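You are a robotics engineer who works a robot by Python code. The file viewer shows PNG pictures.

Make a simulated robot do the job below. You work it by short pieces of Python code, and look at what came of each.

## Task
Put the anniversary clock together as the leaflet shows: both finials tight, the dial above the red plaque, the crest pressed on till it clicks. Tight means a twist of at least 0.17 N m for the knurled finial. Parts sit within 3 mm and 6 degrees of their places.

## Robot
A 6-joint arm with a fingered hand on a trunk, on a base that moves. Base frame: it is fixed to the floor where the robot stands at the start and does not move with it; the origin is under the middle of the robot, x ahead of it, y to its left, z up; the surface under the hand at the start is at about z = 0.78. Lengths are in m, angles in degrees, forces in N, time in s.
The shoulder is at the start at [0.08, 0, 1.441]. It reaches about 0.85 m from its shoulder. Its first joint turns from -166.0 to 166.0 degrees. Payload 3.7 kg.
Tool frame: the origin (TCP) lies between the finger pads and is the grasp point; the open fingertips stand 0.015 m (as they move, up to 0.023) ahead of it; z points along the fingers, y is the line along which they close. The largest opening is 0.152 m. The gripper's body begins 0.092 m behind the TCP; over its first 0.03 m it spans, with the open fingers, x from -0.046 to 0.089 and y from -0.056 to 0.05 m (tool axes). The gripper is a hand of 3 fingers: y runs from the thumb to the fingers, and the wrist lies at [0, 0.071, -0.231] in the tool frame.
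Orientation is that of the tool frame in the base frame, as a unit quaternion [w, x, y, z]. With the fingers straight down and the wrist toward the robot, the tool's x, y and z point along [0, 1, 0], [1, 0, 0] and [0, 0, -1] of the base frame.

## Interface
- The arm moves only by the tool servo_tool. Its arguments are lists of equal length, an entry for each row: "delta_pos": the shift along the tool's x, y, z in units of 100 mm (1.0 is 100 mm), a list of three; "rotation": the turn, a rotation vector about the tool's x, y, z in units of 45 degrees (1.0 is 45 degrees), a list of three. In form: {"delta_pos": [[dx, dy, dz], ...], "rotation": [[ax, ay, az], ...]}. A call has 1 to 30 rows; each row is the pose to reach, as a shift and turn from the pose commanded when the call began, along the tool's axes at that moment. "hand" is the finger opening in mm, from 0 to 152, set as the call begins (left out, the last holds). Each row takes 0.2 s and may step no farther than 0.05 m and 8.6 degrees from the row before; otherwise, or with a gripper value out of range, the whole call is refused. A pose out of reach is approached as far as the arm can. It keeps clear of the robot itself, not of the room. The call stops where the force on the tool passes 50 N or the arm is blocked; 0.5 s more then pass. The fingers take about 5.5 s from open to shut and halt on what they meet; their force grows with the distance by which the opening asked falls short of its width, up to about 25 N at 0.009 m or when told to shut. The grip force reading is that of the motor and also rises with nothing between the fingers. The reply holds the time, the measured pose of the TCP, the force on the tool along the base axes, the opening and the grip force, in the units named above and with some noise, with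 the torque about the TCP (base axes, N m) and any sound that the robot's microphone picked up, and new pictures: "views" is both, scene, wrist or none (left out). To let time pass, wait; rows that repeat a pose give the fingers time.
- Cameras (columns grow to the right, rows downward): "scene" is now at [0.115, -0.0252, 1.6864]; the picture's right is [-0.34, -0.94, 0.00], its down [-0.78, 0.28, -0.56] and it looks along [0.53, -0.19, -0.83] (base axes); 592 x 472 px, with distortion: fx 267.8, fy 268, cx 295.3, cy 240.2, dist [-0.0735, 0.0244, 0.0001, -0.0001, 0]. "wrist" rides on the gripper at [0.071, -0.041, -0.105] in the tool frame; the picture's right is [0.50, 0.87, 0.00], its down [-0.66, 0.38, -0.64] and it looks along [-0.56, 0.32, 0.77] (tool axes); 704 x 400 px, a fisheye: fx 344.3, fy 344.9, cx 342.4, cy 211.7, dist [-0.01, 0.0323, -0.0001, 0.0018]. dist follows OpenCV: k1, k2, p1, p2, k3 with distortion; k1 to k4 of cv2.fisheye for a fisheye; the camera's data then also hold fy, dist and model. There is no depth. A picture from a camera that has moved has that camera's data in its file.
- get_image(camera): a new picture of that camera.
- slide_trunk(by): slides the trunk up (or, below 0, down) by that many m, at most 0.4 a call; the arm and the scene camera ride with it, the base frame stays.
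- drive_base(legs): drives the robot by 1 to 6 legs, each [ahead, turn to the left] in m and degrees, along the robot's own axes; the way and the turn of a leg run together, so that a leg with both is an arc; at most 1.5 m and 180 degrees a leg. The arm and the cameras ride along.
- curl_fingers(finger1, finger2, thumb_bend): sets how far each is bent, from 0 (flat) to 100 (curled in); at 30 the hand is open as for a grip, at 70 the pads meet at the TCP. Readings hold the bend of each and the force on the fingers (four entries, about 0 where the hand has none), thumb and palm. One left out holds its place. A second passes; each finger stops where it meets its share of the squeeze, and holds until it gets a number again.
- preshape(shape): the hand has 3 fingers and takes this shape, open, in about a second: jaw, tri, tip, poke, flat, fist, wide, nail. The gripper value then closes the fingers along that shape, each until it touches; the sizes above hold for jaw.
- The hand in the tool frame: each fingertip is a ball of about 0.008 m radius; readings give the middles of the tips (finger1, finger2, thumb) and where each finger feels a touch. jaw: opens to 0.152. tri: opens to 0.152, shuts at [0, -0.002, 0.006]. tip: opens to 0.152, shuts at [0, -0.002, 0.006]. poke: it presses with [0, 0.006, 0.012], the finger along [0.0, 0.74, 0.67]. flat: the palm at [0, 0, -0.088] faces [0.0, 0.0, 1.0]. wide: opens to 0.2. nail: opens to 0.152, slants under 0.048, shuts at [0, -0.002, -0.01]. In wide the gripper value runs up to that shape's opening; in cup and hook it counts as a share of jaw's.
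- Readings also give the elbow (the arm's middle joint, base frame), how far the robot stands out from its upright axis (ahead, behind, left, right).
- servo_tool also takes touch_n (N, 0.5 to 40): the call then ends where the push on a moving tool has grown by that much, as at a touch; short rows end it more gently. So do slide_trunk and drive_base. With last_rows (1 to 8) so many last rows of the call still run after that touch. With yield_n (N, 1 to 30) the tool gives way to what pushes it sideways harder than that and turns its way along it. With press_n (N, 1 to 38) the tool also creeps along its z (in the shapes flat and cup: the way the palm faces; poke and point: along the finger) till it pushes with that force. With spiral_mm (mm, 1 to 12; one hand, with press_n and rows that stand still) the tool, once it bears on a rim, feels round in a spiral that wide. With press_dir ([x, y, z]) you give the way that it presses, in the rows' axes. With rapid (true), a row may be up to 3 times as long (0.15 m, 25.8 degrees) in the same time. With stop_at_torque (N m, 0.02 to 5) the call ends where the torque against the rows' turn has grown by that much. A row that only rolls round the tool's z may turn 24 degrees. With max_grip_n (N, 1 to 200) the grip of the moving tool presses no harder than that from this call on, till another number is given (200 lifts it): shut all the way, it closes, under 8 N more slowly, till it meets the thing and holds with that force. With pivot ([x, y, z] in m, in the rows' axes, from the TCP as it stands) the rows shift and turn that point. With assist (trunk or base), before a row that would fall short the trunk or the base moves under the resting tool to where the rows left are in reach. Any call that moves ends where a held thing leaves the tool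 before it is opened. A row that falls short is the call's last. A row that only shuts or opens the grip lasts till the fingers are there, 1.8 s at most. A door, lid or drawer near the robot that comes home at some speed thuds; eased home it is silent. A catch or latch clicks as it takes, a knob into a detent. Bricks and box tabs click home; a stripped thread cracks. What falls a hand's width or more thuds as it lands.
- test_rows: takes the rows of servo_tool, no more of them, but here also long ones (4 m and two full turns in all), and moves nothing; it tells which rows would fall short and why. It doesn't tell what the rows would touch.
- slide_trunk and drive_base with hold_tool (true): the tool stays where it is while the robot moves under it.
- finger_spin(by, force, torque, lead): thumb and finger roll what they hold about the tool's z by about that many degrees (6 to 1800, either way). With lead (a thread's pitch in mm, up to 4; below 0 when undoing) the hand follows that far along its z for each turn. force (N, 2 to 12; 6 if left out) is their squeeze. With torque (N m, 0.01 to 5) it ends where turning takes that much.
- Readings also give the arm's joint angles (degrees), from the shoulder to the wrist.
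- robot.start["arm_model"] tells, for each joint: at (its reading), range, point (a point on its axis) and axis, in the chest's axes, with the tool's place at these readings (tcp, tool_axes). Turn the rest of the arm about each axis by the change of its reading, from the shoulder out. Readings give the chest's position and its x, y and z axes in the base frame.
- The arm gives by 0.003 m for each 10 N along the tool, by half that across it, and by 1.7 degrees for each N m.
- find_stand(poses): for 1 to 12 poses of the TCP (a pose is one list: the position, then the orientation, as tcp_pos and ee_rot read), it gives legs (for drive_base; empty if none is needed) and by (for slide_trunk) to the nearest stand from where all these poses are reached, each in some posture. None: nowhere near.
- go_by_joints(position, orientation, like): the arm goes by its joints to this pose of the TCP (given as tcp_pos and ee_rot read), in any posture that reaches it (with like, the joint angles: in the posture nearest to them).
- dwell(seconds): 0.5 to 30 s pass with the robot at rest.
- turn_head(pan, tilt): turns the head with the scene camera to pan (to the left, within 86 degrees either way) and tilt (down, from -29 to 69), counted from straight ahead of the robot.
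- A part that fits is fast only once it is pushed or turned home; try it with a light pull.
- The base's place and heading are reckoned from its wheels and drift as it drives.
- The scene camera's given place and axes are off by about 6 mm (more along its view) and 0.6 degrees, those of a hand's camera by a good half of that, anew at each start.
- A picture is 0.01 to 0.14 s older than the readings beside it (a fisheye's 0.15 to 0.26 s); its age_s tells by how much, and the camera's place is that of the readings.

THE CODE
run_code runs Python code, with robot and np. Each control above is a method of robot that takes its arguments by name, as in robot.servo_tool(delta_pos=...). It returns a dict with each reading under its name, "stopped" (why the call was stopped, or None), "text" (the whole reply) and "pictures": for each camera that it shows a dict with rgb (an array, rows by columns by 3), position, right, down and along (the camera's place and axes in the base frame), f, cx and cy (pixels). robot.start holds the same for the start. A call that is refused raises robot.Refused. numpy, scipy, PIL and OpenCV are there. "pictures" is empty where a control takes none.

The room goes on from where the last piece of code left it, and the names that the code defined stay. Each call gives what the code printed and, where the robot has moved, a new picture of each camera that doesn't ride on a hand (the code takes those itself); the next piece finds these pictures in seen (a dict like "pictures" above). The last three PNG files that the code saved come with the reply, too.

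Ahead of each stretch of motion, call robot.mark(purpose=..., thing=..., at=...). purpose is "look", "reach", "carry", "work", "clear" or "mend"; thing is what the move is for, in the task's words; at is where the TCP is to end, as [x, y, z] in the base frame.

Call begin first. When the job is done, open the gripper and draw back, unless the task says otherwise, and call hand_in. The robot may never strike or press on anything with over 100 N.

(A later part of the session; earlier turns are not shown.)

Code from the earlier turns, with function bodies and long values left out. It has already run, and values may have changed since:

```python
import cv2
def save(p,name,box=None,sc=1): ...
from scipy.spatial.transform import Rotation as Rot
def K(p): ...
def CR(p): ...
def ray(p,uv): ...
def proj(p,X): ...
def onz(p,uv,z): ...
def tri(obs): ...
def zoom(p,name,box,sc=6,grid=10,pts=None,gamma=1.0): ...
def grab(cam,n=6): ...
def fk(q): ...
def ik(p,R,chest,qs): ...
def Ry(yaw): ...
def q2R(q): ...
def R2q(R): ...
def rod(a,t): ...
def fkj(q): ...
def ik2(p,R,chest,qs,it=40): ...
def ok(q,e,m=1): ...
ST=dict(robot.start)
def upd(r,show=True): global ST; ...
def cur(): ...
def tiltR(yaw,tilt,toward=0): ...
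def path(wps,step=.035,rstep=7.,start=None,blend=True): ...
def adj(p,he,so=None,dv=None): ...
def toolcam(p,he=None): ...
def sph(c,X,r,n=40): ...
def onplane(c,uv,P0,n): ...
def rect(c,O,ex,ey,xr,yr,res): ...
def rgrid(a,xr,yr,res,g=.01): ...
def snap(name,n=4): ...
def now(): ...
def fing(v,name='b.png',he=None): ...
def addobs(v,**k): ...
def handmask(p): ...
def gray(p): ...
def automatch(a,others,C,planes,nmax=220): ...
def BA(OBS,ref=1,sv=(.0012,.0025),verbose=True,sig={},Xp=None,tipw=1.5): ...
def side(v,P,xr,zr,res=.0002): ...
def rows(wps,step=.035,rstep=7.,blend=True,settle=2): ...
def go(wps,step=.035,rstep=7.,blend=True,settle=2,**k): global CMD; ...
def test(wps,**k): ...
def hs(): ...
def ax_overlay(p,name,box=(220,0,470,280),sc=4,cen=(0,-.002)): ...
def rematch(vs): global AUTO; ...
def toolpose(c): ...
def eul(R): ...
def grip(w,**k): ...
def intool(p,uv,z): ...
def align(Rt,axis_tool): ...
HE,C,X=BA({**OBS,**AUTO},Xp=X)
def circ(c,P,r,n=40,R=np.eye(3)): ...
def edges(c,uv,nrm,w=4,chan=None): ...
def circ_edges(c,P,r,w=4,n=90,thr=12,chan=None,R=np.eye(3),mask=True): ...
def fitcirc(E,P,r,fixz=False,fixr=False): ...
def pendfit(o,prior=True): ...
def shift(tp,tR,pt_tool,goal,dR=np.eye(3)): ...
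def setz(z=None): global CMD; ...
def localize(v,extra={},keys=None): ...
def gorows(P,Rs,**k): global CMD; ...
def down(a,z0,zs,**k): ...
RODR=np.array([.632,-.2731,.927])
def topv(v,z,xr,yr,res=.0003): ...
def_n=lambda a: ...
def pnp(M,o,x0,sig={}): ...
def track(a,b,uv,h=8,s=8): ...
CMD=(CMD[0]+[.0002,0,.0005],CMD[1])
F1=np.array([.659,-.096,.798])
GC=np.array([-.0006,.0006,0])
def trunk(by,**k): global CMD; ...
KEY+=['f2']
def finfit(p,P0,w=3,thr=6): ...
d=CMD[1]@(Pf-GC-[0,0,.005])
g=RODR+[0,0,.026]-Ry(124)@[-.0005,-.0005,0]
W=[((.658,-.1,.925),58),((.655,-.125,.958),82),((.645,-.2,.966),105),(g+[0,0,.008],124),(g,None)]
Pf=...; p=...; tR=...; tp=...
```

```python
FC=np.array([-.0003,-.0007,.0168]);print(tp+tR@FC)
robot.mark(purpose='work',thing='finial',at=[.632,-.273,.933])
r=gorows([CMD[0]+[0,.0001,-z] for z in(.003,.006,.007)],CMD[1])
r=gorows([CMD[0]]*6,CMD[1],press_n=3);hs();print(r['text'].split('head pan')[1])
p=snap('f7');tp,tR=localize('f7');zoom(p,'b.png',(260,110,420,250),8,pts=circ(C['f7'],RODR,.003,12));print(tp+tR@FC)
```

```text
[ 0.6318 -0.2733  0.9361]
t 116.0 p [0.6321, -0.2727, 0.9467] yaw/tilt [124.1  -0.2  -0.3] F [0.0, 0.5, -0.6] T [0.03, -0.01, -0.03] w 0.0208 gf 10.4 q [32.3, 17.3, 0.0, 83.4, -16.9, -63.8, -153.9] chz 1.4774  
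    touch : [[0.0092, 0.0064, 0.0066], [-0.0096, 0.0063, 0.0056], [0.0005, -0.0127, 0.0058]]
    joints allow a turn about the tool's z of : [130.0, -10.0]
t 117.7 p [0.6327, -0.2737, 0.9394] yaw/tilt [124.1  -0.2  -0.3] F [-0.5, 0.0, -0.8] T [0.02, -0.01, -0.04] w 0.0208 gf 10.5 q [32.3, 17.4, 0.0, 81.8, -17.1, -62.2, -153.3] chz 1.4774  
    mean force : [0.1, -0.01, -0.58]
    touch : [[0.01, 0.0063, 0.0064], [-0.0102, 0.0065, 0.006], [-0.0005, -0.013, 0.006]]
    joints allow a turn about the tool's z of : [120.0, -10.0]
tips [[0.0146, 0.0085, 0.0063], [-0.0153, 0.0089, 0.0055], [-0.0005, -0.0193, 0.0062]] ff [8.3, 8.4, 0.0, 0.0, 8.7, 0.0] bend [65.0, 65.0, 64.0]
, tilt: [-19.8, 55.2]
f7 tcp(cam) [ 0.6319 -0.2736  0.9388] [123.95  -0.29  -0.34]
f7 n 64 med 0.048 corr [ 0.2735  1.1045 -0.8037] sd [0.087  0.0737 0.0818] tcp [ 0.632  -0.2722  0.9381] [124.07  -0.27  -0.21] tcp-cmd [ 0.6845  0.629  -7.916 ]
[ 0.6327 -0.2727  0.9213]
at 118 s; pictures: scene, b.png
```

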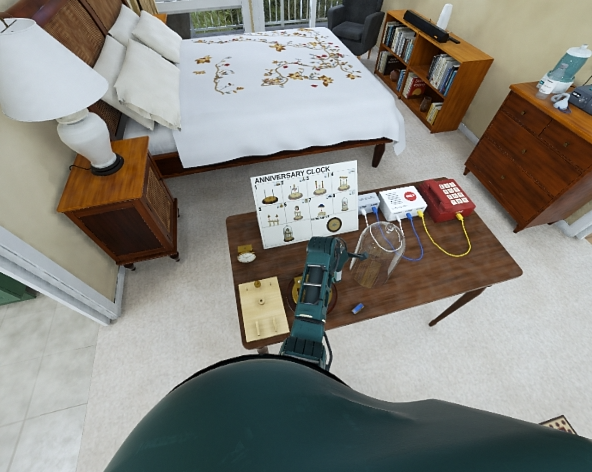

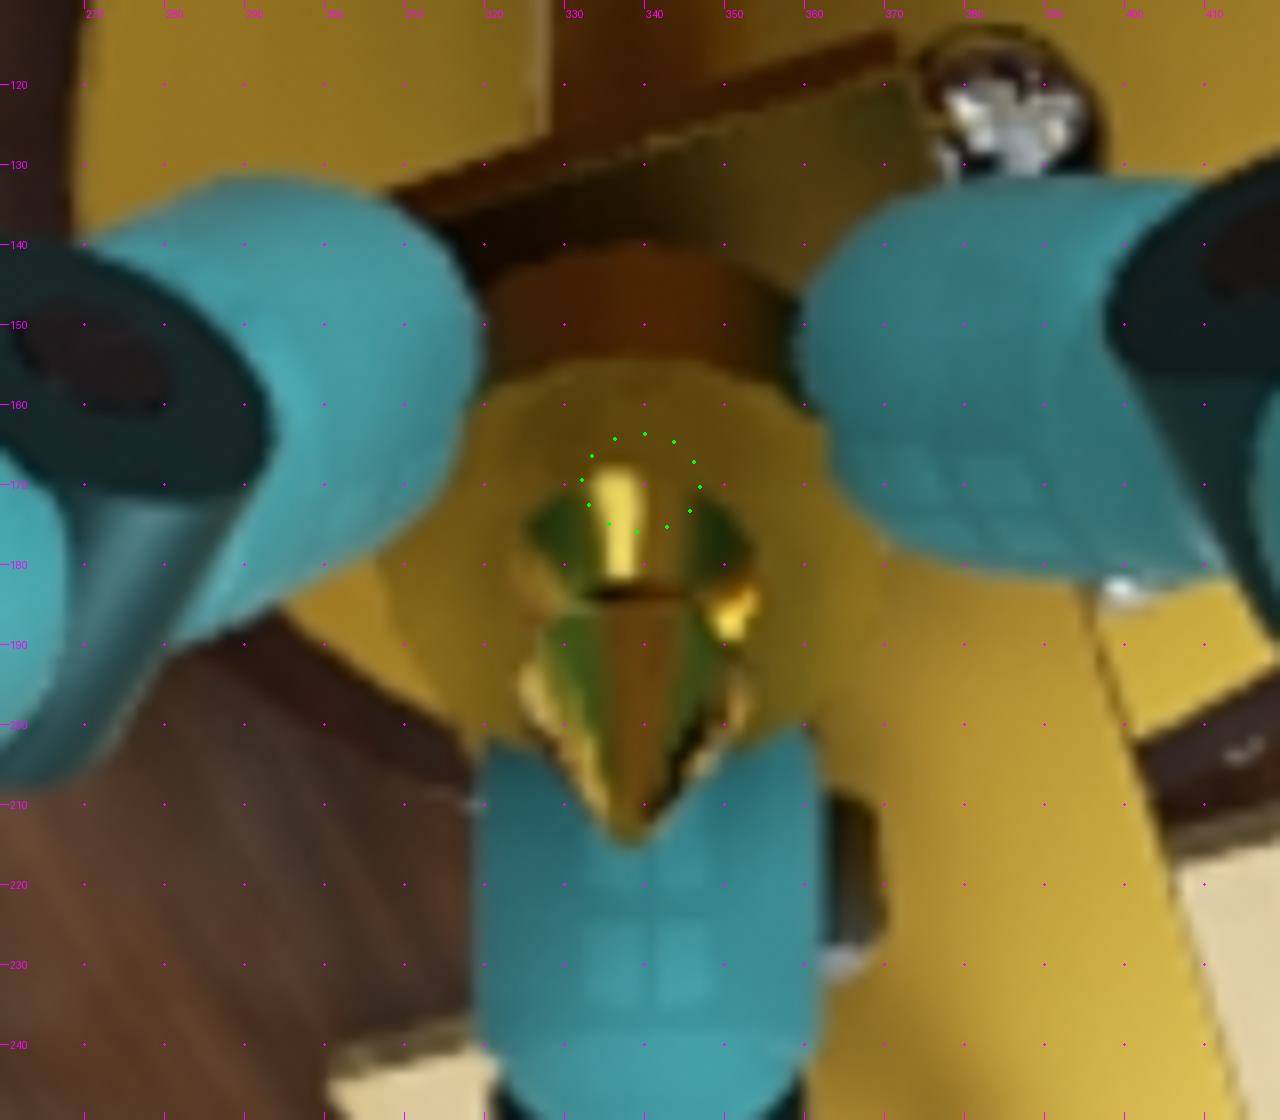

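```python
setz(.938)
r=gorows([CMD[0]+[-.0004,-.0002,0]]*6,CMD[1],press_n=3);hs();print(r['text'].split('head pan')[1])
p=snap('f8');tp,tR=localize('f8');zoom(p,'b.png',(260,110,420,250),8,pts=circ(C['f8'],RODR,.003,12));print(tp+tR@FC)
```

```text
cmd z 0.938
t 119.4 p [0.6323, -0.2739, 0.9367] yaw/tilt [124.   -0.1  -0.3] F [1.8, 0.5, 2.1] T [-0.01, -0.05, -0.02] w 0.021 gf 9.8 q [32.3, 17.5, 0.0, 81.2, -17.2, -62.0, -153.3] chz 1.4774  
    mean force : [1.43, -0.44, 2.19]
    touch : [[0.0103, 0.0067, 0.0061], [-0.0106, 0.0065, 0.0057], [-0.0004, -0.0123, 0.0058]]
    joints allow a turn about the tool's z of : [120.0, -10.0]
tips [[0.0146, 0.0085, 0.0063], [-0.0148, 0.0078, 0.0059], [-0.0005, -0.0193, 0.0062]] ff [8.9, 9.8, 0.1, 0.0, 10.2, 0.0] bend [65.0, 66.0, 64.0]
, tilt: [-19.8, 55.2]
f8 tcp(cam) [ 0.6324 -0.2735  0.937 ] [123.97  -0.15  -0.32]
f8 n 61 med 0.047 corr [-0.5067  0.4555 -0.7983] sd [0.0864 0.0734 0.0829] tcp [ 0.6316 -0.2727  0.9363] [124.09  -0.07  -0.16] tcp-cmd [ 0.7034  0.4009 -1.6659]
[ 0.6323 -0.2731  0.9195]
at 119 s; pictures: scene, b.png
```

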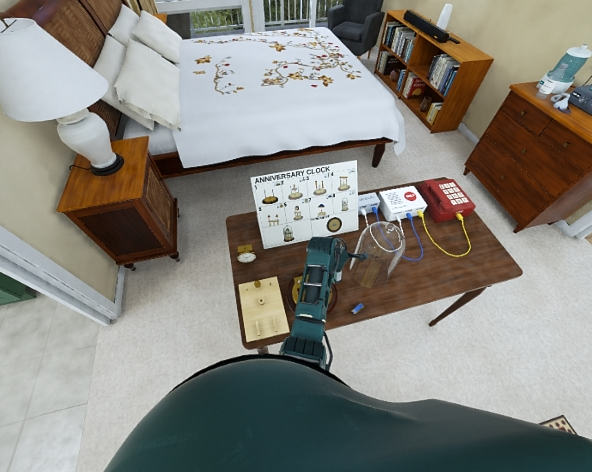

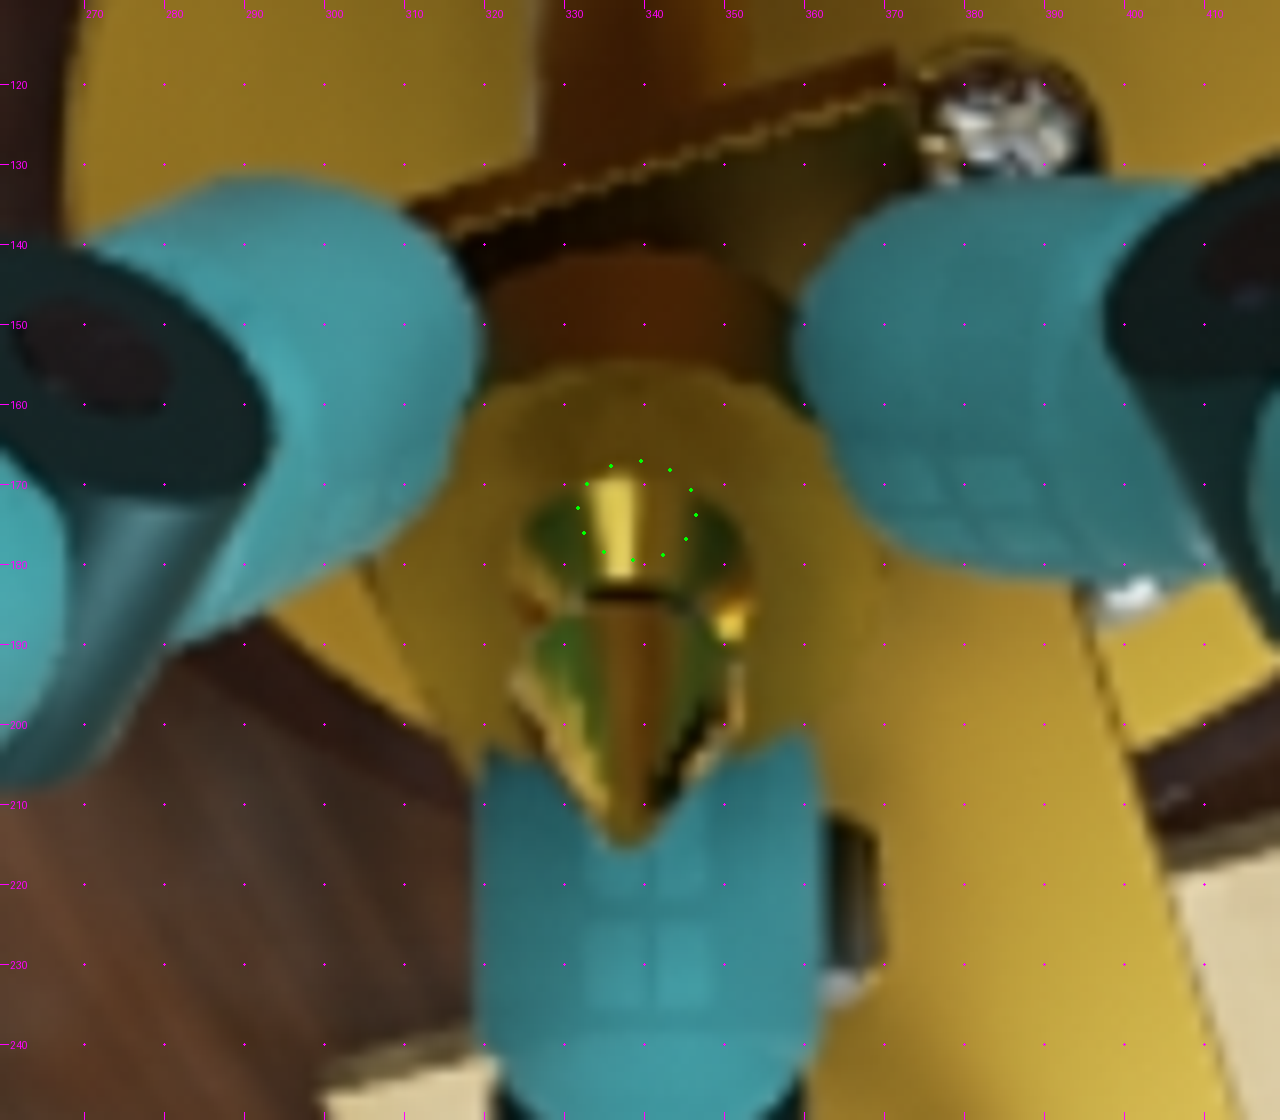

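```python
setz(.9358)
def yawof(R): return eul(R)[0]
def turn(y1,dz=0,st=11,hold=2,**k):
    y0=yawof(CMD[1]);n=max(2,int(np.ceil(abs(y1-y0)/st))+1);w=np.ones(n);w[0]=w[-1]=.5;u=np.r_[np.cumsum(w)/w.sum(),np.ones(hold)]
    piv=np.array([FC[0],FC[1],0]);c0=CMD[0]+CMD[1]@piv
    Rs=[Rot.from_euler('z',(y1-y0)*a,degrees=True).as_matrix()@CMD[1] for a in u]
    return gorows([c0-R@piv*PIV+[0,0,dz*a]-CMD[1]@piv*(1-PIV) for R,a in zip(Rs,u)],Rs,**k)
PIV=0
CMD=(CMD[0],Ry(124))
r=turn(34,st=8,press_n=3,stop_at_torque=.2);hs();print(r['text'].split('head pan')[1])
p=snap('f9');tp,tR=localize('f9');zoom(p,'b.png',(240,90,440,270),6,pts=circ(C['f9'],RODR,.003,12));print(tp+tR@FC);save(p,'a.png',None,2)
```

```text
cmd z 0.9358
t 122.9 p [0.6347, -0.2744, 0.9379] yaw/tilt [33.9 -0.  -0.4] F [5.1, -1.5, 2.2] T [0.03, -0.08, 0.04] w 0.021 gf 9.8 q [28.1, 38.1, 0.0, 45.7, -35.9, -102.3, -63.9] chz 1.4771  
    mean force : [3.87, -0.61, 2.57]
    touch : [[0.0097, 0.0054, 0.0056], [-0.0111, 0.0062, 0.0065], [-0.0011, -0.0124, 0.0047]]
    joints allow a turn about the tool's z of : [30.0, -100.0]
tips [[0.0146, 0.0085, 0.0063], [-0.0147, 0.0091, 0.0059], [0.0005, -0.0182, 0.0047]] ff [9.1, 10.3, 0.0, 0.1, 8.8, 0.0] bend [65.0, 65.0, 64.0]
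, tilt: [-19.8, 55.2]
f9 tcp(cam) [ 0.6327 -0.2752  0.9366] [33.95 -0.09 -0.42]
f9 n 44 med 0.05 corr [ 0.6201  2.9537 -1.3181] sd [0.1562 0.1967 0.157 ] tcp [ 0.6333 -0.2724  0.9353] [34.   -0.06 -0.54] tcp-cmd [ 2.4251  0.6257 -0.4982]
[ 0.6329 -0.2732  0.9185]
at 123 s; pictures: scene, b.png, a.png
```

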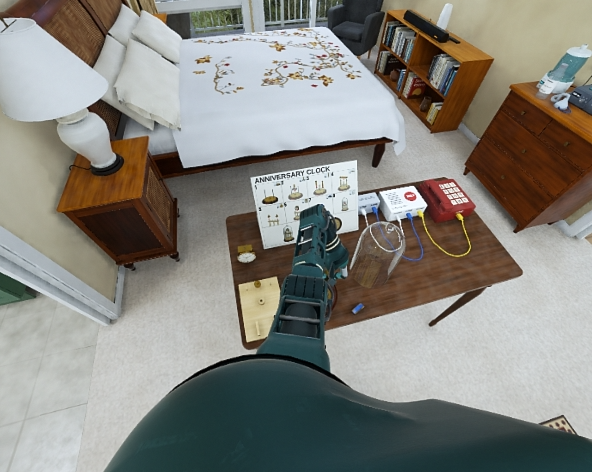

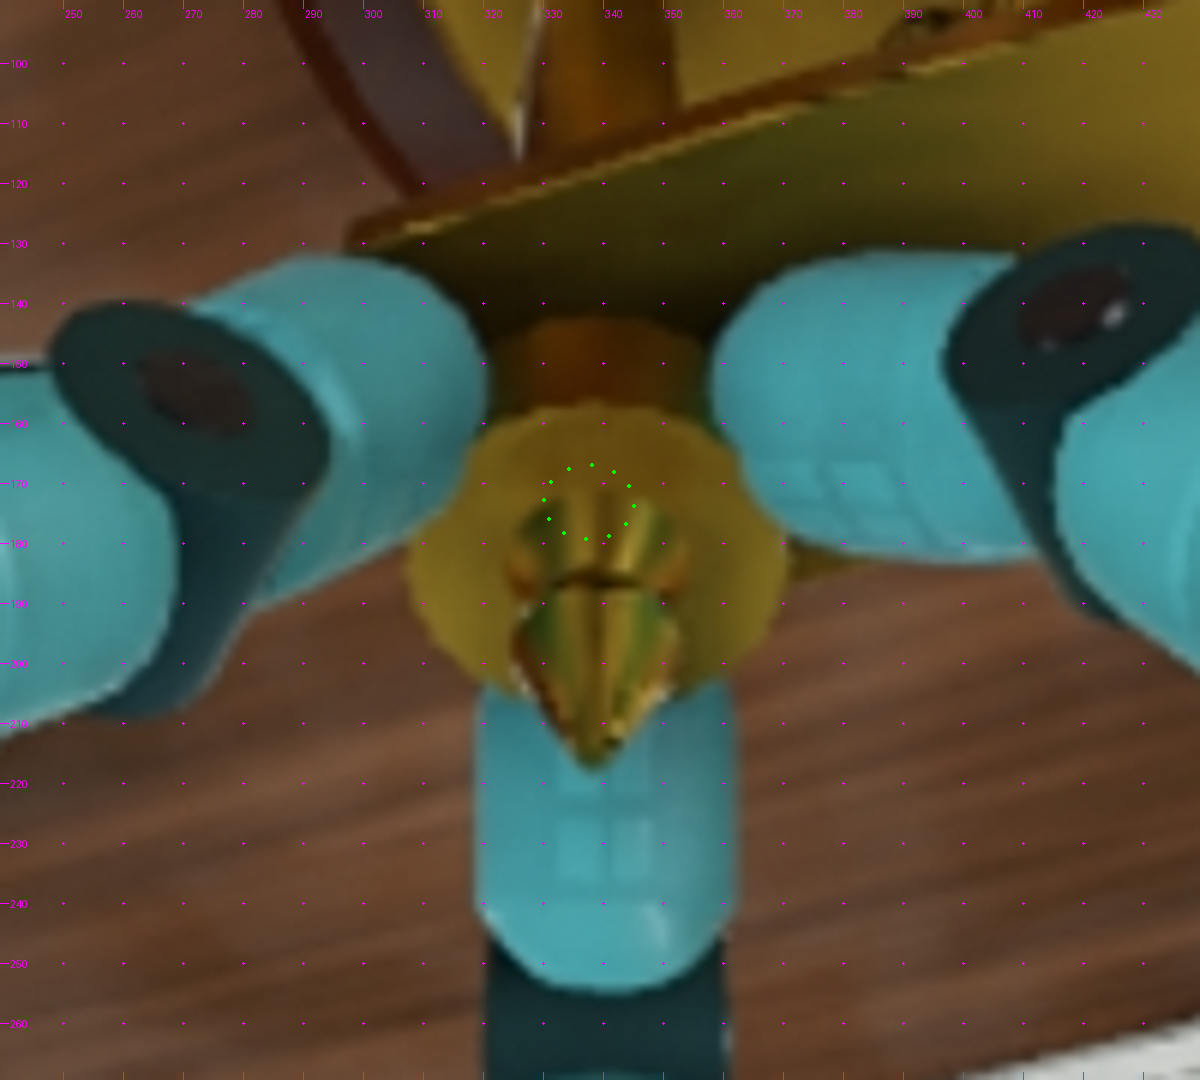

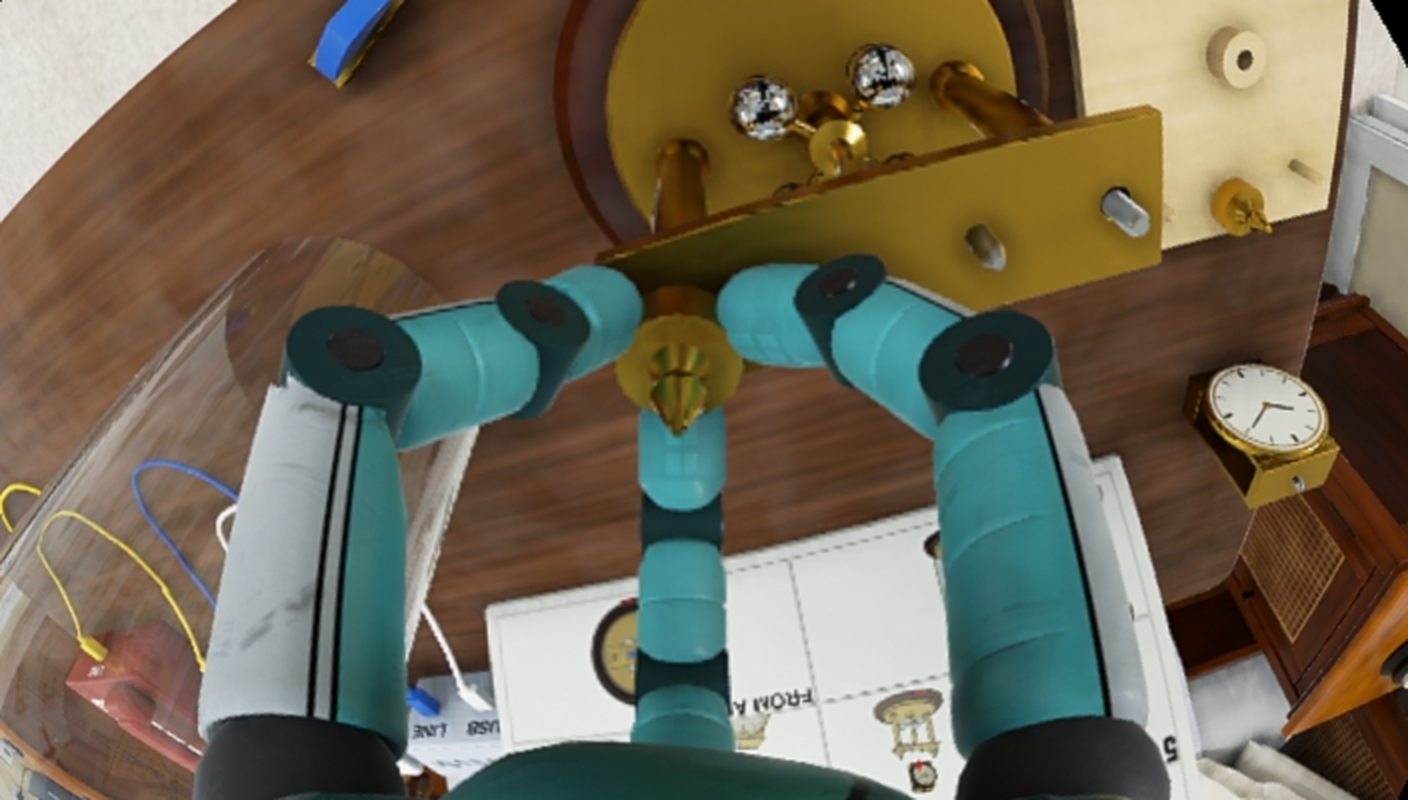

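```python
setz(.9355)
grip(28)
p=snap('f10');tp,tR=localize('f10');KEY+=['f10'];Pf=finfit(p,[0,0,.003],w=5);print('fin top',tp+tR@Pf)
zoom(p,'a.png',(240,90,440,270),6,pts=circ(toolcam(p),Pf,.0124,24))
def turn(y1,d=(0,0,0),st=11,hold=2,**k):
    y0=yawof(CMD[1]);n=max(2,int(np.ceil(abs(y1-y0)/st))+1);w=np.ones(n);w[0]=w[-1]=.5;u=np.r_[np.cumsum(w)/w.sum(),np.ones(hold)]
    Rs=[Rot.from_euler('z',(y1-y0)*a,degrees=True).as_matrix()@CMD[1] for a in u]
    return gorows([CMD[0]+np.array(d)*a for a in u],Rs,**k)
r=turn(122,(.0009,0,0),st=16,hold=1);hs()
p=snap('f11');tp,tR=localize('f11');Pf=finfit(p,[0,0,.003],w=5);print('fin top',tp+tR@Pf)
r=upd(robot.finger_spin(by=90,lead=1.0,torque=.2));hs();print(r['text'].split('head pan')[1])
p=snap('f12');tp,tR=localize('f12');Pf=finfit(p,[0,0,.003],w=5);print('fin top',tp+tR@Pf)
zoom(p,'b.png',(240,90,440,270),6,pts=circ(toolcam(p),Pf,.0124,24))
```

```text
cmd z 0.9355
t 124.9 p [0.6345, -0.2745, 0.9375] yaw/tilt [33.9 -0.  -0.4] F [0.6, -0.8, -0.3] T [-0.01, 0.01, 0.0] w 0.0262 gf 0.0 q [28.1, 38.3, 0.0, 45.3, -35.9, -102.2, -63.7] chz 1.4784  
    mean force : [1.09, -0.14, 0.49]
    joints allow a turn about the tool's z of : [30.0, -100.0]
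tips [[0.0186, 0.0104, 0.0057], [-0.0183, 0.0092, 0.006], [0.0006, -0.0195, 0.0043]] ff [0.0, 0.1, 0.0, 0.1, 0.1, 0.1] bend [64.0, 64.0, 63.0]
f10 tcp(cam) [ 0.6326 -0.2753  0.9362] [33.94 -0.06 -0.4 ]
f10 n 51 med 0.062 corr [ 0.386   2.9998 -1.2768] sd [0.143  0.1654 0.1346] tcp [ 0.633  -0.2725  0.9351] [33.99 -0.08 -0.52] tcp-cmd [ 2.1323  0.6039 -0.4444]
fin (array([-0.0005, -0.0001,  0.0022,  0.0124]), 0.077, 59)
fin top [ 0.6332 -0.273   0.9328]
t 127.6 p [0.6341, -0.2733, 0.9362] yaw/tilt [121.9   0.   -0.3] F [0.5, -0.9, 0.6] T [-0.01, -0.03, 0.0] w 0.026 gf 0.0 q [31.9, 17.8, 0.0, 80.4, -18.9, -62.5, -150.5] chz 1.4784  
    touch : [None, None, [-0.0001, -0.0122, 0.0044]]
    joints allow a turn about the tool's z of : [120.0, -10.0]
tips [[0.0186, 0.0104, 0.0057], [-0.0183, 0.0092, 0.006], [0.0006, -0.0195, 0.0043]] ff [0.1, 0.0, 0.1, 0.0, 1.5, 0.1] bend [63.0, 64.0, 63.0]
f11 tcp(cam) [ 0.633  -0.2727  0.935 ] [121.84   0.04  -0.23]
f11 n 72 med 0.057 corr [-0.3436 -0.0061 -0.0178] sd [0.0862 0.0744 0.0791] tcp [ 0.6325 -0.2724  0.9352] [121.99   0.03  -0.08] tcp-cmd [ 0.6777  0.7134 -0.347 ]
fin (array([ 0.0015, -0.001 ,  0.0006,  0.0124]), 0.117, 50)
fin top [ 0.6318 -0.274   0.9345]
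t 133.3 p [0.6345, -0.2737, 0.9362] yaw/tilt [31.9  0.3 -0.2] F [-0.5, -0.7, 0.4] T [0.02, 0.02, 0.0] w 0.0311 gf 0.1 q [28.1, 39.6, 0.0, 42.5, -35.1, -102.3, -61.6] chz 1.4784  
    mean force : [0.75, -0.66, -0.5]
    touch : [[0.0258, 0.0193, 0.0058], None, None]
    fingers rolled : 90.0
    strokes : 2
tips [[0.0186, 0.0104, 0.0057], [-0.0194, 0.0106, 0.006], [0.0002, -0.024, 0.0058]] ff [0.9, 0.0, 0.0, 0.0, 0.0, 0.0] bend [64.0, 62.0, 61.0]
, tilt: [-19.8, 55.2]
fingers rolled: 90.0
strokes: 2
f12 tcp(cam) [ 0.6343 -0.2742  0.935 ] [31.96  0.17 -0.17]
f12 n 145 med 0.063 corr [-0.4755  3.0841 -0.4426] sd [0.0733 0.0972 0.0603] tcp [ 0.6339 -0.2712  0.9346] [32.07  0.17 -0.28] tcp-cmd [ 2.0485  1.8616 -0.8741]
fin (array([-0.0012, -0.0012,  0.002 ,  0.0124]), 0.123, 74)
fin top [ 0.6335 -0.2729  0.9327]
at 133 s; pictures: scene, a.png, b.png
```

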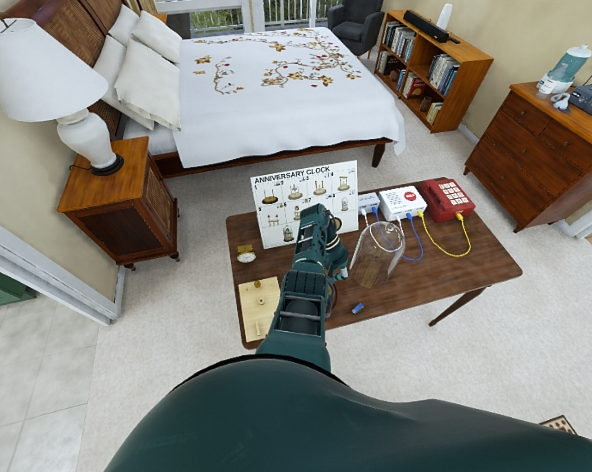

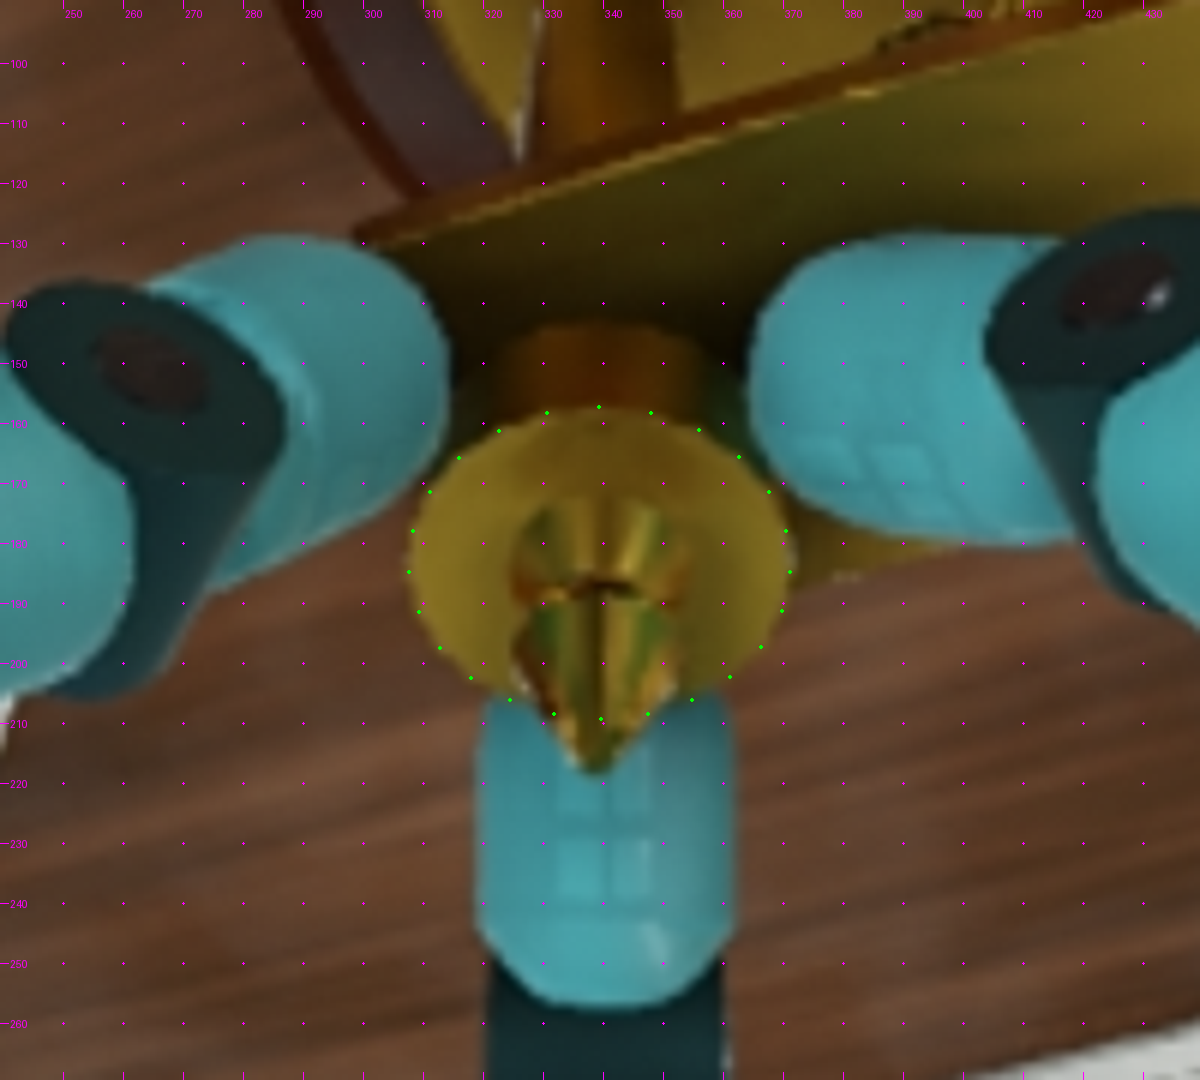

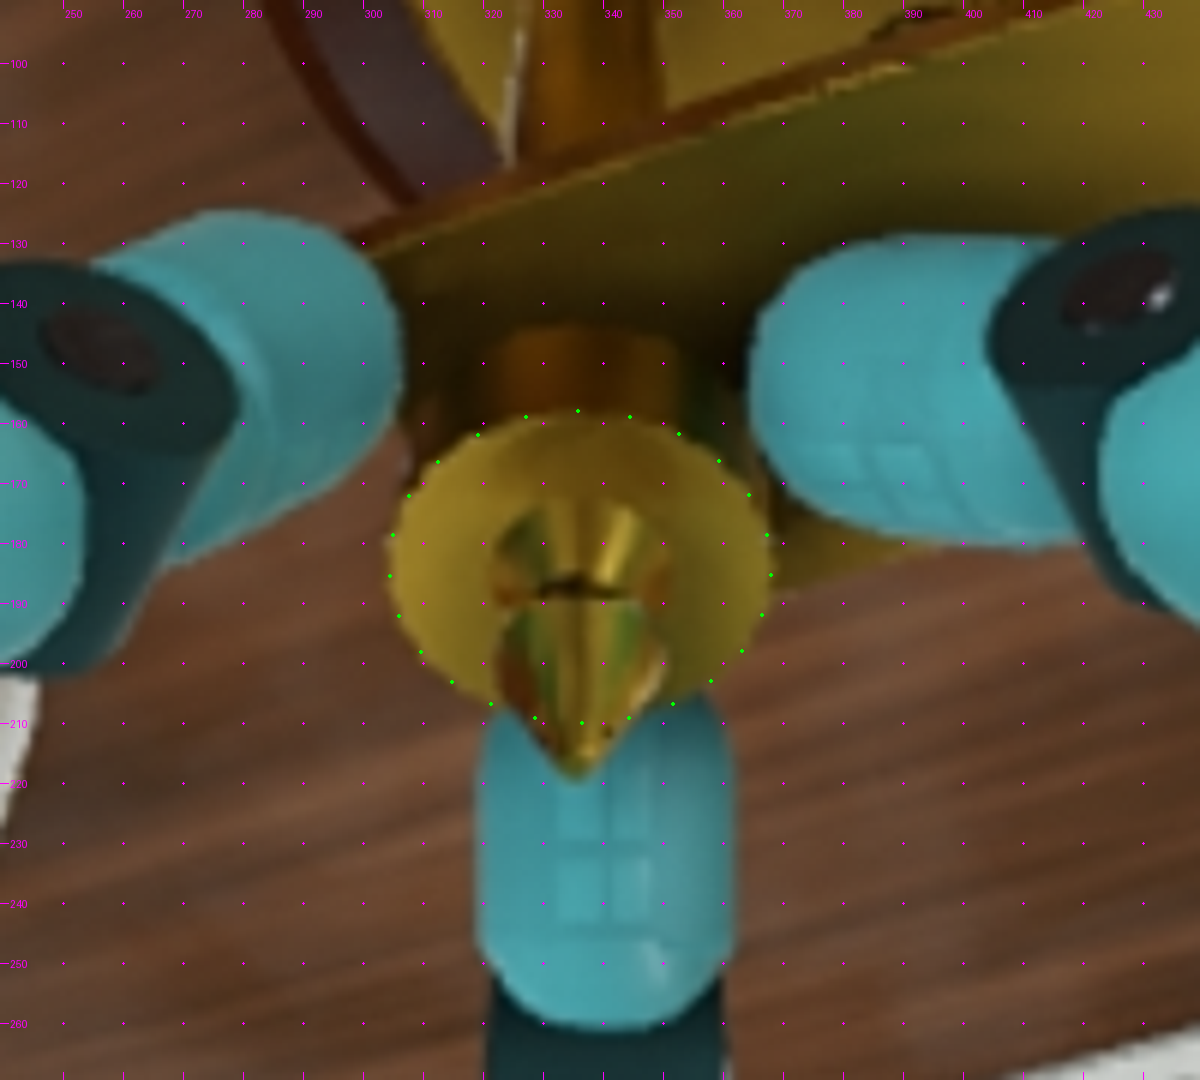

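```python
CMD=(np.array([.6318,-.2719,.9351]),Ry(32))
def strk(y1,P1,hand,st,hold=1,first=1,**k):
    y0=yawof(CMD[1]);n=max(2,int(np.ceil(abs(y1-y0)/st))+1);w=np.ones(n);w[0]=w[-1]=.5;u=np.r_[np.zeros(first),np.cumsum(w)/w.sum(),np.ones(hold)]
    Rs=[Rot.from_euler('z',(y1-y0)*a,degrees=True).as_matrix()@CMD[1] for a in u]
    return gorows([CMD[0]+(np.array(P1)-CMD[0])*a for a in u],Rs,hand=hand,**k)
def finz(name,rod,show=None):
    p=snap(name);tp,tR=localize(name);Pf=finfit(p,tR.T@(np.array([*rod[:2],FZ[-1]])-tp),w=4);u=proj(toolcam(p),Pf);c=C[name];d=ray(c,u);o=c['position']
    t=(np.array(rod[:2])-o[:2])@d[:2]/(d[:2]@d[:2]);Q=o+t*d;print('FINIAL top',Q,'tool',tR.T@(Q-tp));FZ.append(Q[2])
    if show: zoom(p,show,(240,90,440,270),5,pts=circ(toolcam(p),Pf,.0124,24))
    return tp,tR
FZ=[.9328];RR_=np.array([.6333,-.273])
A_=np.array([.6313,-.2733,.9352]);B_=np.array([.6316,-.2727,.9342])
r=strk(124,A_,33,16,first=0);hs()
r=strk(42,B_,0,11,hold=3,max_grip_n=9,stop_at_torque=.2);hs()
finz('f13',RR_,'a.png')
r=gorows([B_+[0,0,.002]]*4,CMD[1]);hs()
finz('f14',RR_,'b.png')
```

```text
t 135.3 p [0.6341, -0.2752, 0.9361] yaw/tilt [123.8  -0.1  -0.1] F [0.4, -0.3, 0.3] T [0.0, -0.02, 0.03] w 0.0334 gf 0.1 q [32.6, 17.8, 0.0, 80.4, -17.0, -61.6, -153.3] chz 1.4784  
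    joints allow a turn about the tool's z of : [120.0, -10.0]
tips [[0.0207, 0.0121, 0.0058], [-0.021, 0.0125, 0.006], [-0.0002, -0.0256, 0.0066]] ff [0.0, 0.0, 0.0, 0.0, 0.0, 0.0] bend [62.0, 62.0, 61.0]
t 139.2 p [0.6331, -0.2752, 0.9346] yaw/tilt [41.9  0.  -0.1] F [-1.7, 0.3, 0.3] T [0.03, 0.02, -0.03] w 0.0212 gf 9.1 q [27.7, 36.1, 0.0, 49.1, -37.9, -99.1, -71.1] chz 1.4784  
    mean force : [-1.22, 0.21, -0.05]
    touch : [[0.0092, 0.0059, 0.0064], [-0.011, 0.0061, 0.0051], [-0.0001, -0.0125, 0.0052]]
    joints allow a turn about the tool's z of : [30.0, -90.0]
tips [[0.0153, 0.0089, 0.0054], [-0.0161, 0.0096, 0.004], [-0.0004, -0.0175, 0.0062]] ff [8.9, 7.0, 0.0, 0.1, 7.6, 0.0] bend [65.0, 65.0, 64.0]
f13 tcp(cam) [ 0.6314 -0.2752  0.9349] [42.    0.06 -0.24]
f13 n 97 med 0.046 corr [ 1.1036  2.6323 -1.508 ] sd [0.0757 0.1022 0.0794] tcp [ 0.6328 -0.2729  0.9337] [42.03 -0.08 -0.41] tcp-cmd [ 1.184  -0.1655 -0.5245]
fin (array([-0.0004,  0.0003,  0.0015,  0.0124]), 0.098, 40)
FINIAL top [ 0.6333 -0.273   0.9321] tool [-0.0004  0.0003  0.0015]
t 140.6 p [0.6334, -0.2751, 0.9367] yaw/tilt [42.   0.1 -0.2] F [-2.8, 0.7, -2.8] T [-0.02, 0.03, 0.05] w 0.021 gf 9.3 q [27.7, 35.9, 0.0, 49.8, -37.9, -99.5, -71.5] chz 1.4784  
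    mean force : [-0.9, 0.35, -0.58]
    touch : [[0.0096, 0.0061, 0.0065], [-0.011, 0.0061, 0.0063], [0.0002, -0.0125, 0.0062]]
    joints allow a turn about the tool's z of : [30.0, -90.0]
tips [[0.0165, 0.0092, 0.0056], [-0.0156, 0.009, 0.006], [-0.0004, -0.0175, 0.0062]] ff [7.6, 6.1, 0.0, 0.0, 6.2, 0.1] bend [65.0, 65.0, 64.0]
f14 tcp(cam) [ 0.6319 -0.2744  0.9366] [41.99  0.11 -0.23]
f14 n 99 med 0.046 corr [ 0.8104  1.4381 -2.3604] sd [0.0663 0.1025 0.0769] tcp [ 0.633  -0.273   0.9344] [42.09  0.   -0.32] tcp-cmd [ 1.3594 -0.3071 -1.8321]
fin (array([-0.0003,  0.0004,  0.0023,  0.0124]), 0.082, 41)
FINIAL top [ 0.6333 -0.273   0.9323] tool [-0.0002  0.0003  0.0021]
at 141 s; pictures: scene, a.png, b.png
```

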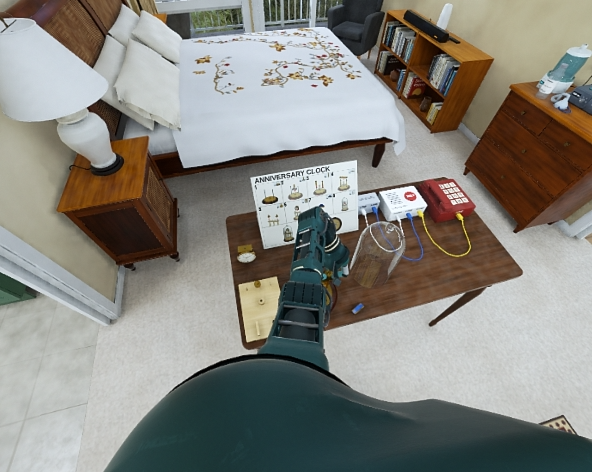

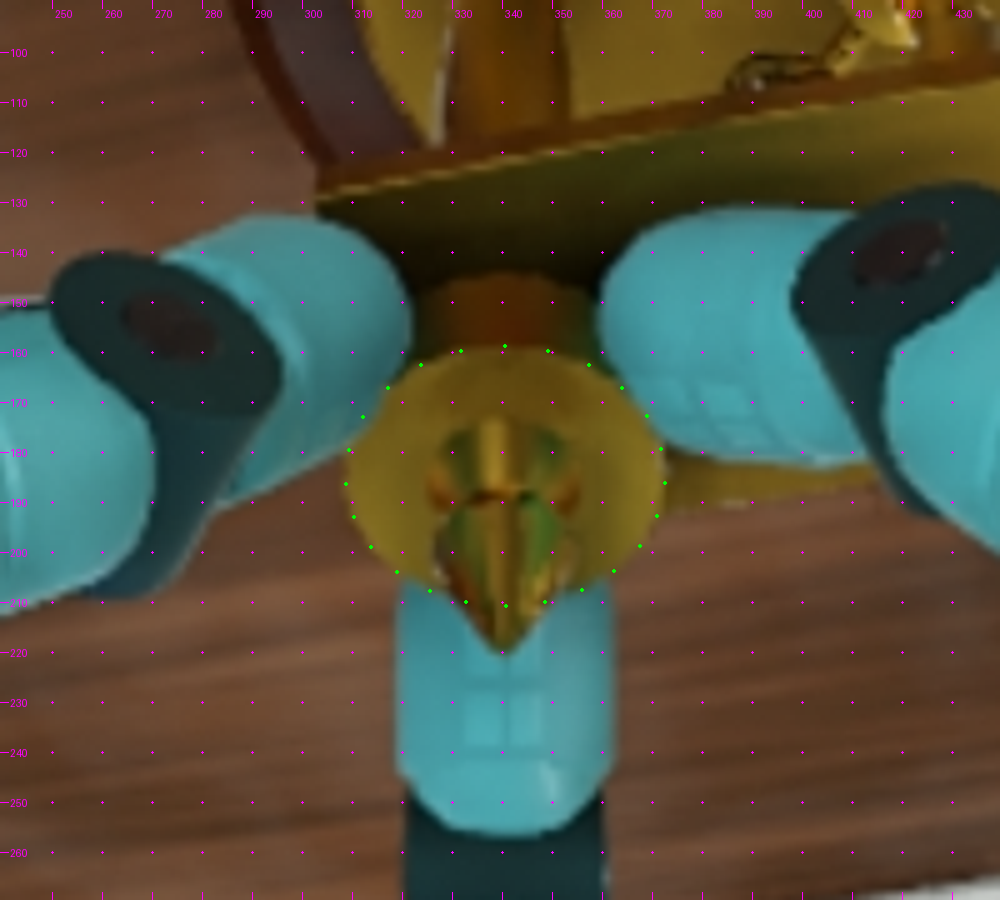

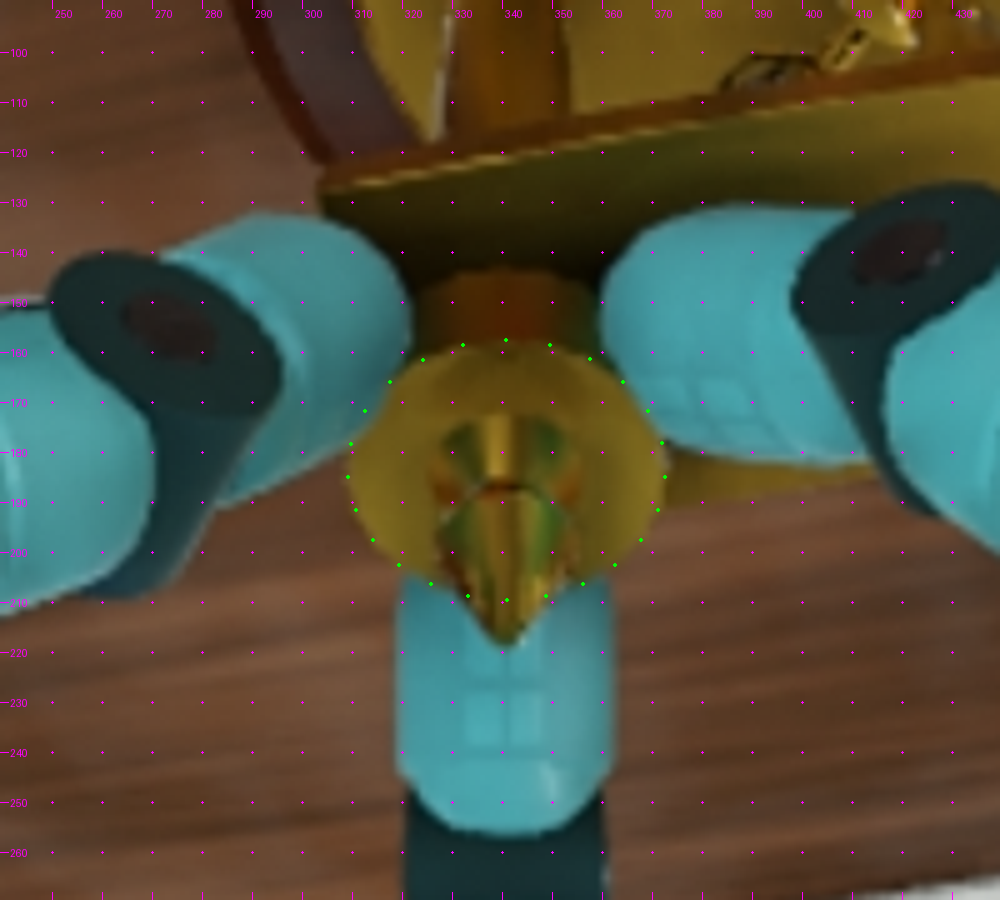

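```python
nst=0
def stroke(A,B,y0,y1,rod,st=11,tq=.14,gn=9):
    global nst
    z=max(FZ[-1]+.003,.9335)
    strk(y0,(A[0],A[1],z),33,20,hold=0)
    r=strk(y1,(B[0],B[1],z-.0004),0,st,hold=2,max_grip_n=gn,stop_at_torque=tq);print(ST['finger forces'])
    nst+=1;finz('s%d'%nst,rod,'a.png');return r
B_=np.array([.6313,-.2727,.9342])
for i in range(4):
    r=stroke(A_,B_,124,42,RR_)
    if r['stopped'] or abs(r['torque'][2])>.1 or np.hypot(*r['contact_force'][:2])>6: break
print(FZ)
```

```text
t 144.0 p [0.6336, -0.2759, 0.9361] yaw/tilt [123.8  -0.4  -0.1] F [0.5, 0.7, 0.6] T [-0.01, 0.02, 0.03] w 0.0338 gf 0.2 q [32.5, 17.6, 0.0, 80.8, -16.9, -61.6, -153.2] chz 1.4784  
    joints allow a turn about the tool's z of : [110.0, -10.0]
t 147.5 p [0.6331, -0.2749, 0.9369] yaw/tilt [41.9 -0.  -0.3] F [-2.5, -1.5, 0.4] T [-0.02, 0.04, 0.02] w 0.0207 gf 9.3 q [27.7, 36.0, 0.0, 49.3, -37.8, -99.2, -71.0] chz 1.4783  
    mean force : [-2.28, -1.11, 0.29]
    touch : [[0.0109, 0.0062, 0.0061], [-0.0105, 0.0048, 0.006], [0.0015, -0.0123, 0.0049]]
    joints allow a turn about the tool's z of : [30.0, -90.0]
[7.6, 7.0, 0.0, 0.1, 9.2, 0.0]
s1 tcp(cam) [ 0.6327 -0.2752  0.9364] [41.77 -0.04 -0.28]
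s1 n 94 med 0.054 corr [ 0.0221  1.5688 -2.4846] sd [0.0726 0.103  0.083 ] tcp [ 0.6331 -0.2733  0.9341] [42.   -0.2  -0.29] tcp-cmd [ 1.8088 -0.644  -0.7949]
fin (array([-0.0001,  0.0005,  0.0025,  0.0124]), 0.107, 42)
FINIAL top [ 0.6333 -0.273   0.9321] tool [0.0001 0.0004 0.002 ]
t 150.2 p [0.6338, -0.2756, 0.9359] yaw/tilt [124.2  -0.1  -0.3] F [-0.4, 0.5, -0.3] T [0.01, 0.02, 0.0] w 0.0339 gf 0.0 q [32.4, 17.7, 0.0, 80.6, -17.1, -61.6, -153.4] chz 1.4771  
    joints allow a turn about the tool's z of : [110.0, -10.0]
t 153.9 p [0.6327, -0.2744, 0.9356] yaw/tilt [41.8  0.3 -0.4] F [0.9, 1.0, 0.8] T [0.02, -0.03, -0.01] w 0.0208 gf 6.6 q [27.6, 36.1, 0.0, 49.1, -38.0, -99.3, -70.9] chz 1.4771  
    mean force : [0.02, 0.59, 0.65]
    touch : [[0.0109, 0.0044, 0.0059], [-0.0101, 0.006, 0.0063], [-0.0013, -0.0119, 0.0059]]
    joints allow a turn about the tool's z of : [30.0, -90.0]
[5.8, 5.1, 0.1, 0.0, 4.7, 0.1]
s2 tcp(cam) [ 0.6329 -0.2751  0.9343] [41.66  0.17 -0.43]
s2 n 99 med 0.046 corr [-0.193   1.4959 -0.4487] sd [0.0719 0.1005 0.0742] tcp [ 0.6331 -0.2728  0.9339] [42.3   0.12 -0.42] tcp-cmd [ 1.8291 -0.098  -0.7844]
fin (array([-0.0002,  0.    ,  0.002 ,  0.0124]), 0.097, 42)
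FINIAL top [ 0.6333 -0.2729  0.9318] tool [-0.0002  0.0001  0.002 ]
t 156.6 p [0.6345, -0.2758, 0.9366] yaw/tilt [124.1   0.   -0.3] F [0.6, -0.3, -0.9] T [0.0, 0.02, 0.0] w 0.0336 gf 0.0 q [32.4, 17.8, 0.0, 80.5, -17.1, -61.6, -153.5] chz 1.4771  
    joints allow a turn about the tool's z of : [110.0, -10.0]
t 160.1 p [0.6325, -0.2752, 0.9346] yaw/tilt [42.   0.1 -0.5] F [-0.3, -0.4, 0.1] T [-0.02, -0.04, -0.02] w 0.0213 gf 6.2 q [27.6, 36.1, 0.0, 48.9, -38.1, -99.1, -70.9] chz 1.4771  
    mean force : [-0.36, -1.08, 0.58]
    touch : [[0.0105, 0.0058, 0.0045], [-0.0095, 0.0062, 0.0063], [-0.0008, -0.0125, 0.0057]]
    joints allow a turn about the tool's z of : [30.0, -90.0]
[4.9, 6.3, 0.0, 0.0, 5.4, 0.1]
s3 tcp(cam) [ 0.6329 -0.2756  0.9347] [41.87  0.29 -0.38]
s3 n 98 med 0.043 corr [-0.0428  2.7191 -1.4601] sd [0.07   0.1005 0.0769] tcp [ 0.6331 -0.2731  0.9334] [41.93  0.19 -0.53] tcp-cmd [ 1.7988 -0.4347 -1.0169]
fin (array([0.0001, 0.0003, 0.0018, 0.0124]), 0.089, 41)
FINIAL top [ 0.6333 -0.2729  0.9315] tool [0.     0.0003 0.0019]
t 162.8 p [0.634, -0.2763, 0.9354] yaw/tilt [123.8   0.1  -0.4] F [0.3, -0.1, -0.2] T [0.03, 0.04, -0.01] w 0.0332 gf 0.0 q [32.4, 17.8, 0.0, 80.3, -17.5, -61.6, -153.1] chz 1.4771  
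    joints allow a turn about the tool's z of : [110.0, -10.0]
t 166.2 p [0.6336, -0.2754, 0.9334] yaw/tilt [42.1 -0.1 -0.4] F [-2.3, 0.4, 0.2] T [0.01, 0.01, 0.05] w 0.0209 gf 8.9 q [27.7, 35.9, 0.0, 49.3, -38.0, -98.9, -71.0] chz 1.4772  
    mean force : [-2.16, 0.13, -0.15]
    touch : [[0.0098, 0.007, 0.0059], [-0.0125, 0.0062, 0.0057], [0.0012, -0.0111, 0.0062]]
    joints allow a turn about the tool's z of : [30.0, -90.0]
[8.4, 6.4, 0.0, 0.0, 8.1, 0.0]
s4 tcp(cam) [ 0.6319 -0.2747  0.935 ] [41.96 -0.01 -0.54]
s4 n 93 med 0.04 corr [ 0.2306  1.4178 -2.0859] sd [0.0742 0.0976 0.0825] tcp [ 0.6323 -0.2733  0.933 ] [41.97 -0.07 -0.57] tcp-cmd [ 0.9522 -0.6337 -1.1634]
fin (array([-0.0004,  0.0011,  0.0018,  0.0124]), 0.135, 42)
FINIAL top [ 0.6333 -0.2729  0.9311] tool [-0.0004  0.0011  0.0018]
[0.9328, np.float64(0.9321337497881484), np.float64(0.9323038766903275), np.float64(0.9320613952534144), np.float64(0.9318322388723265), np.float64(0.9315205324056234), np.float64(0.9311408391444311)]
at 166 s; pictures: scene, a.png
```

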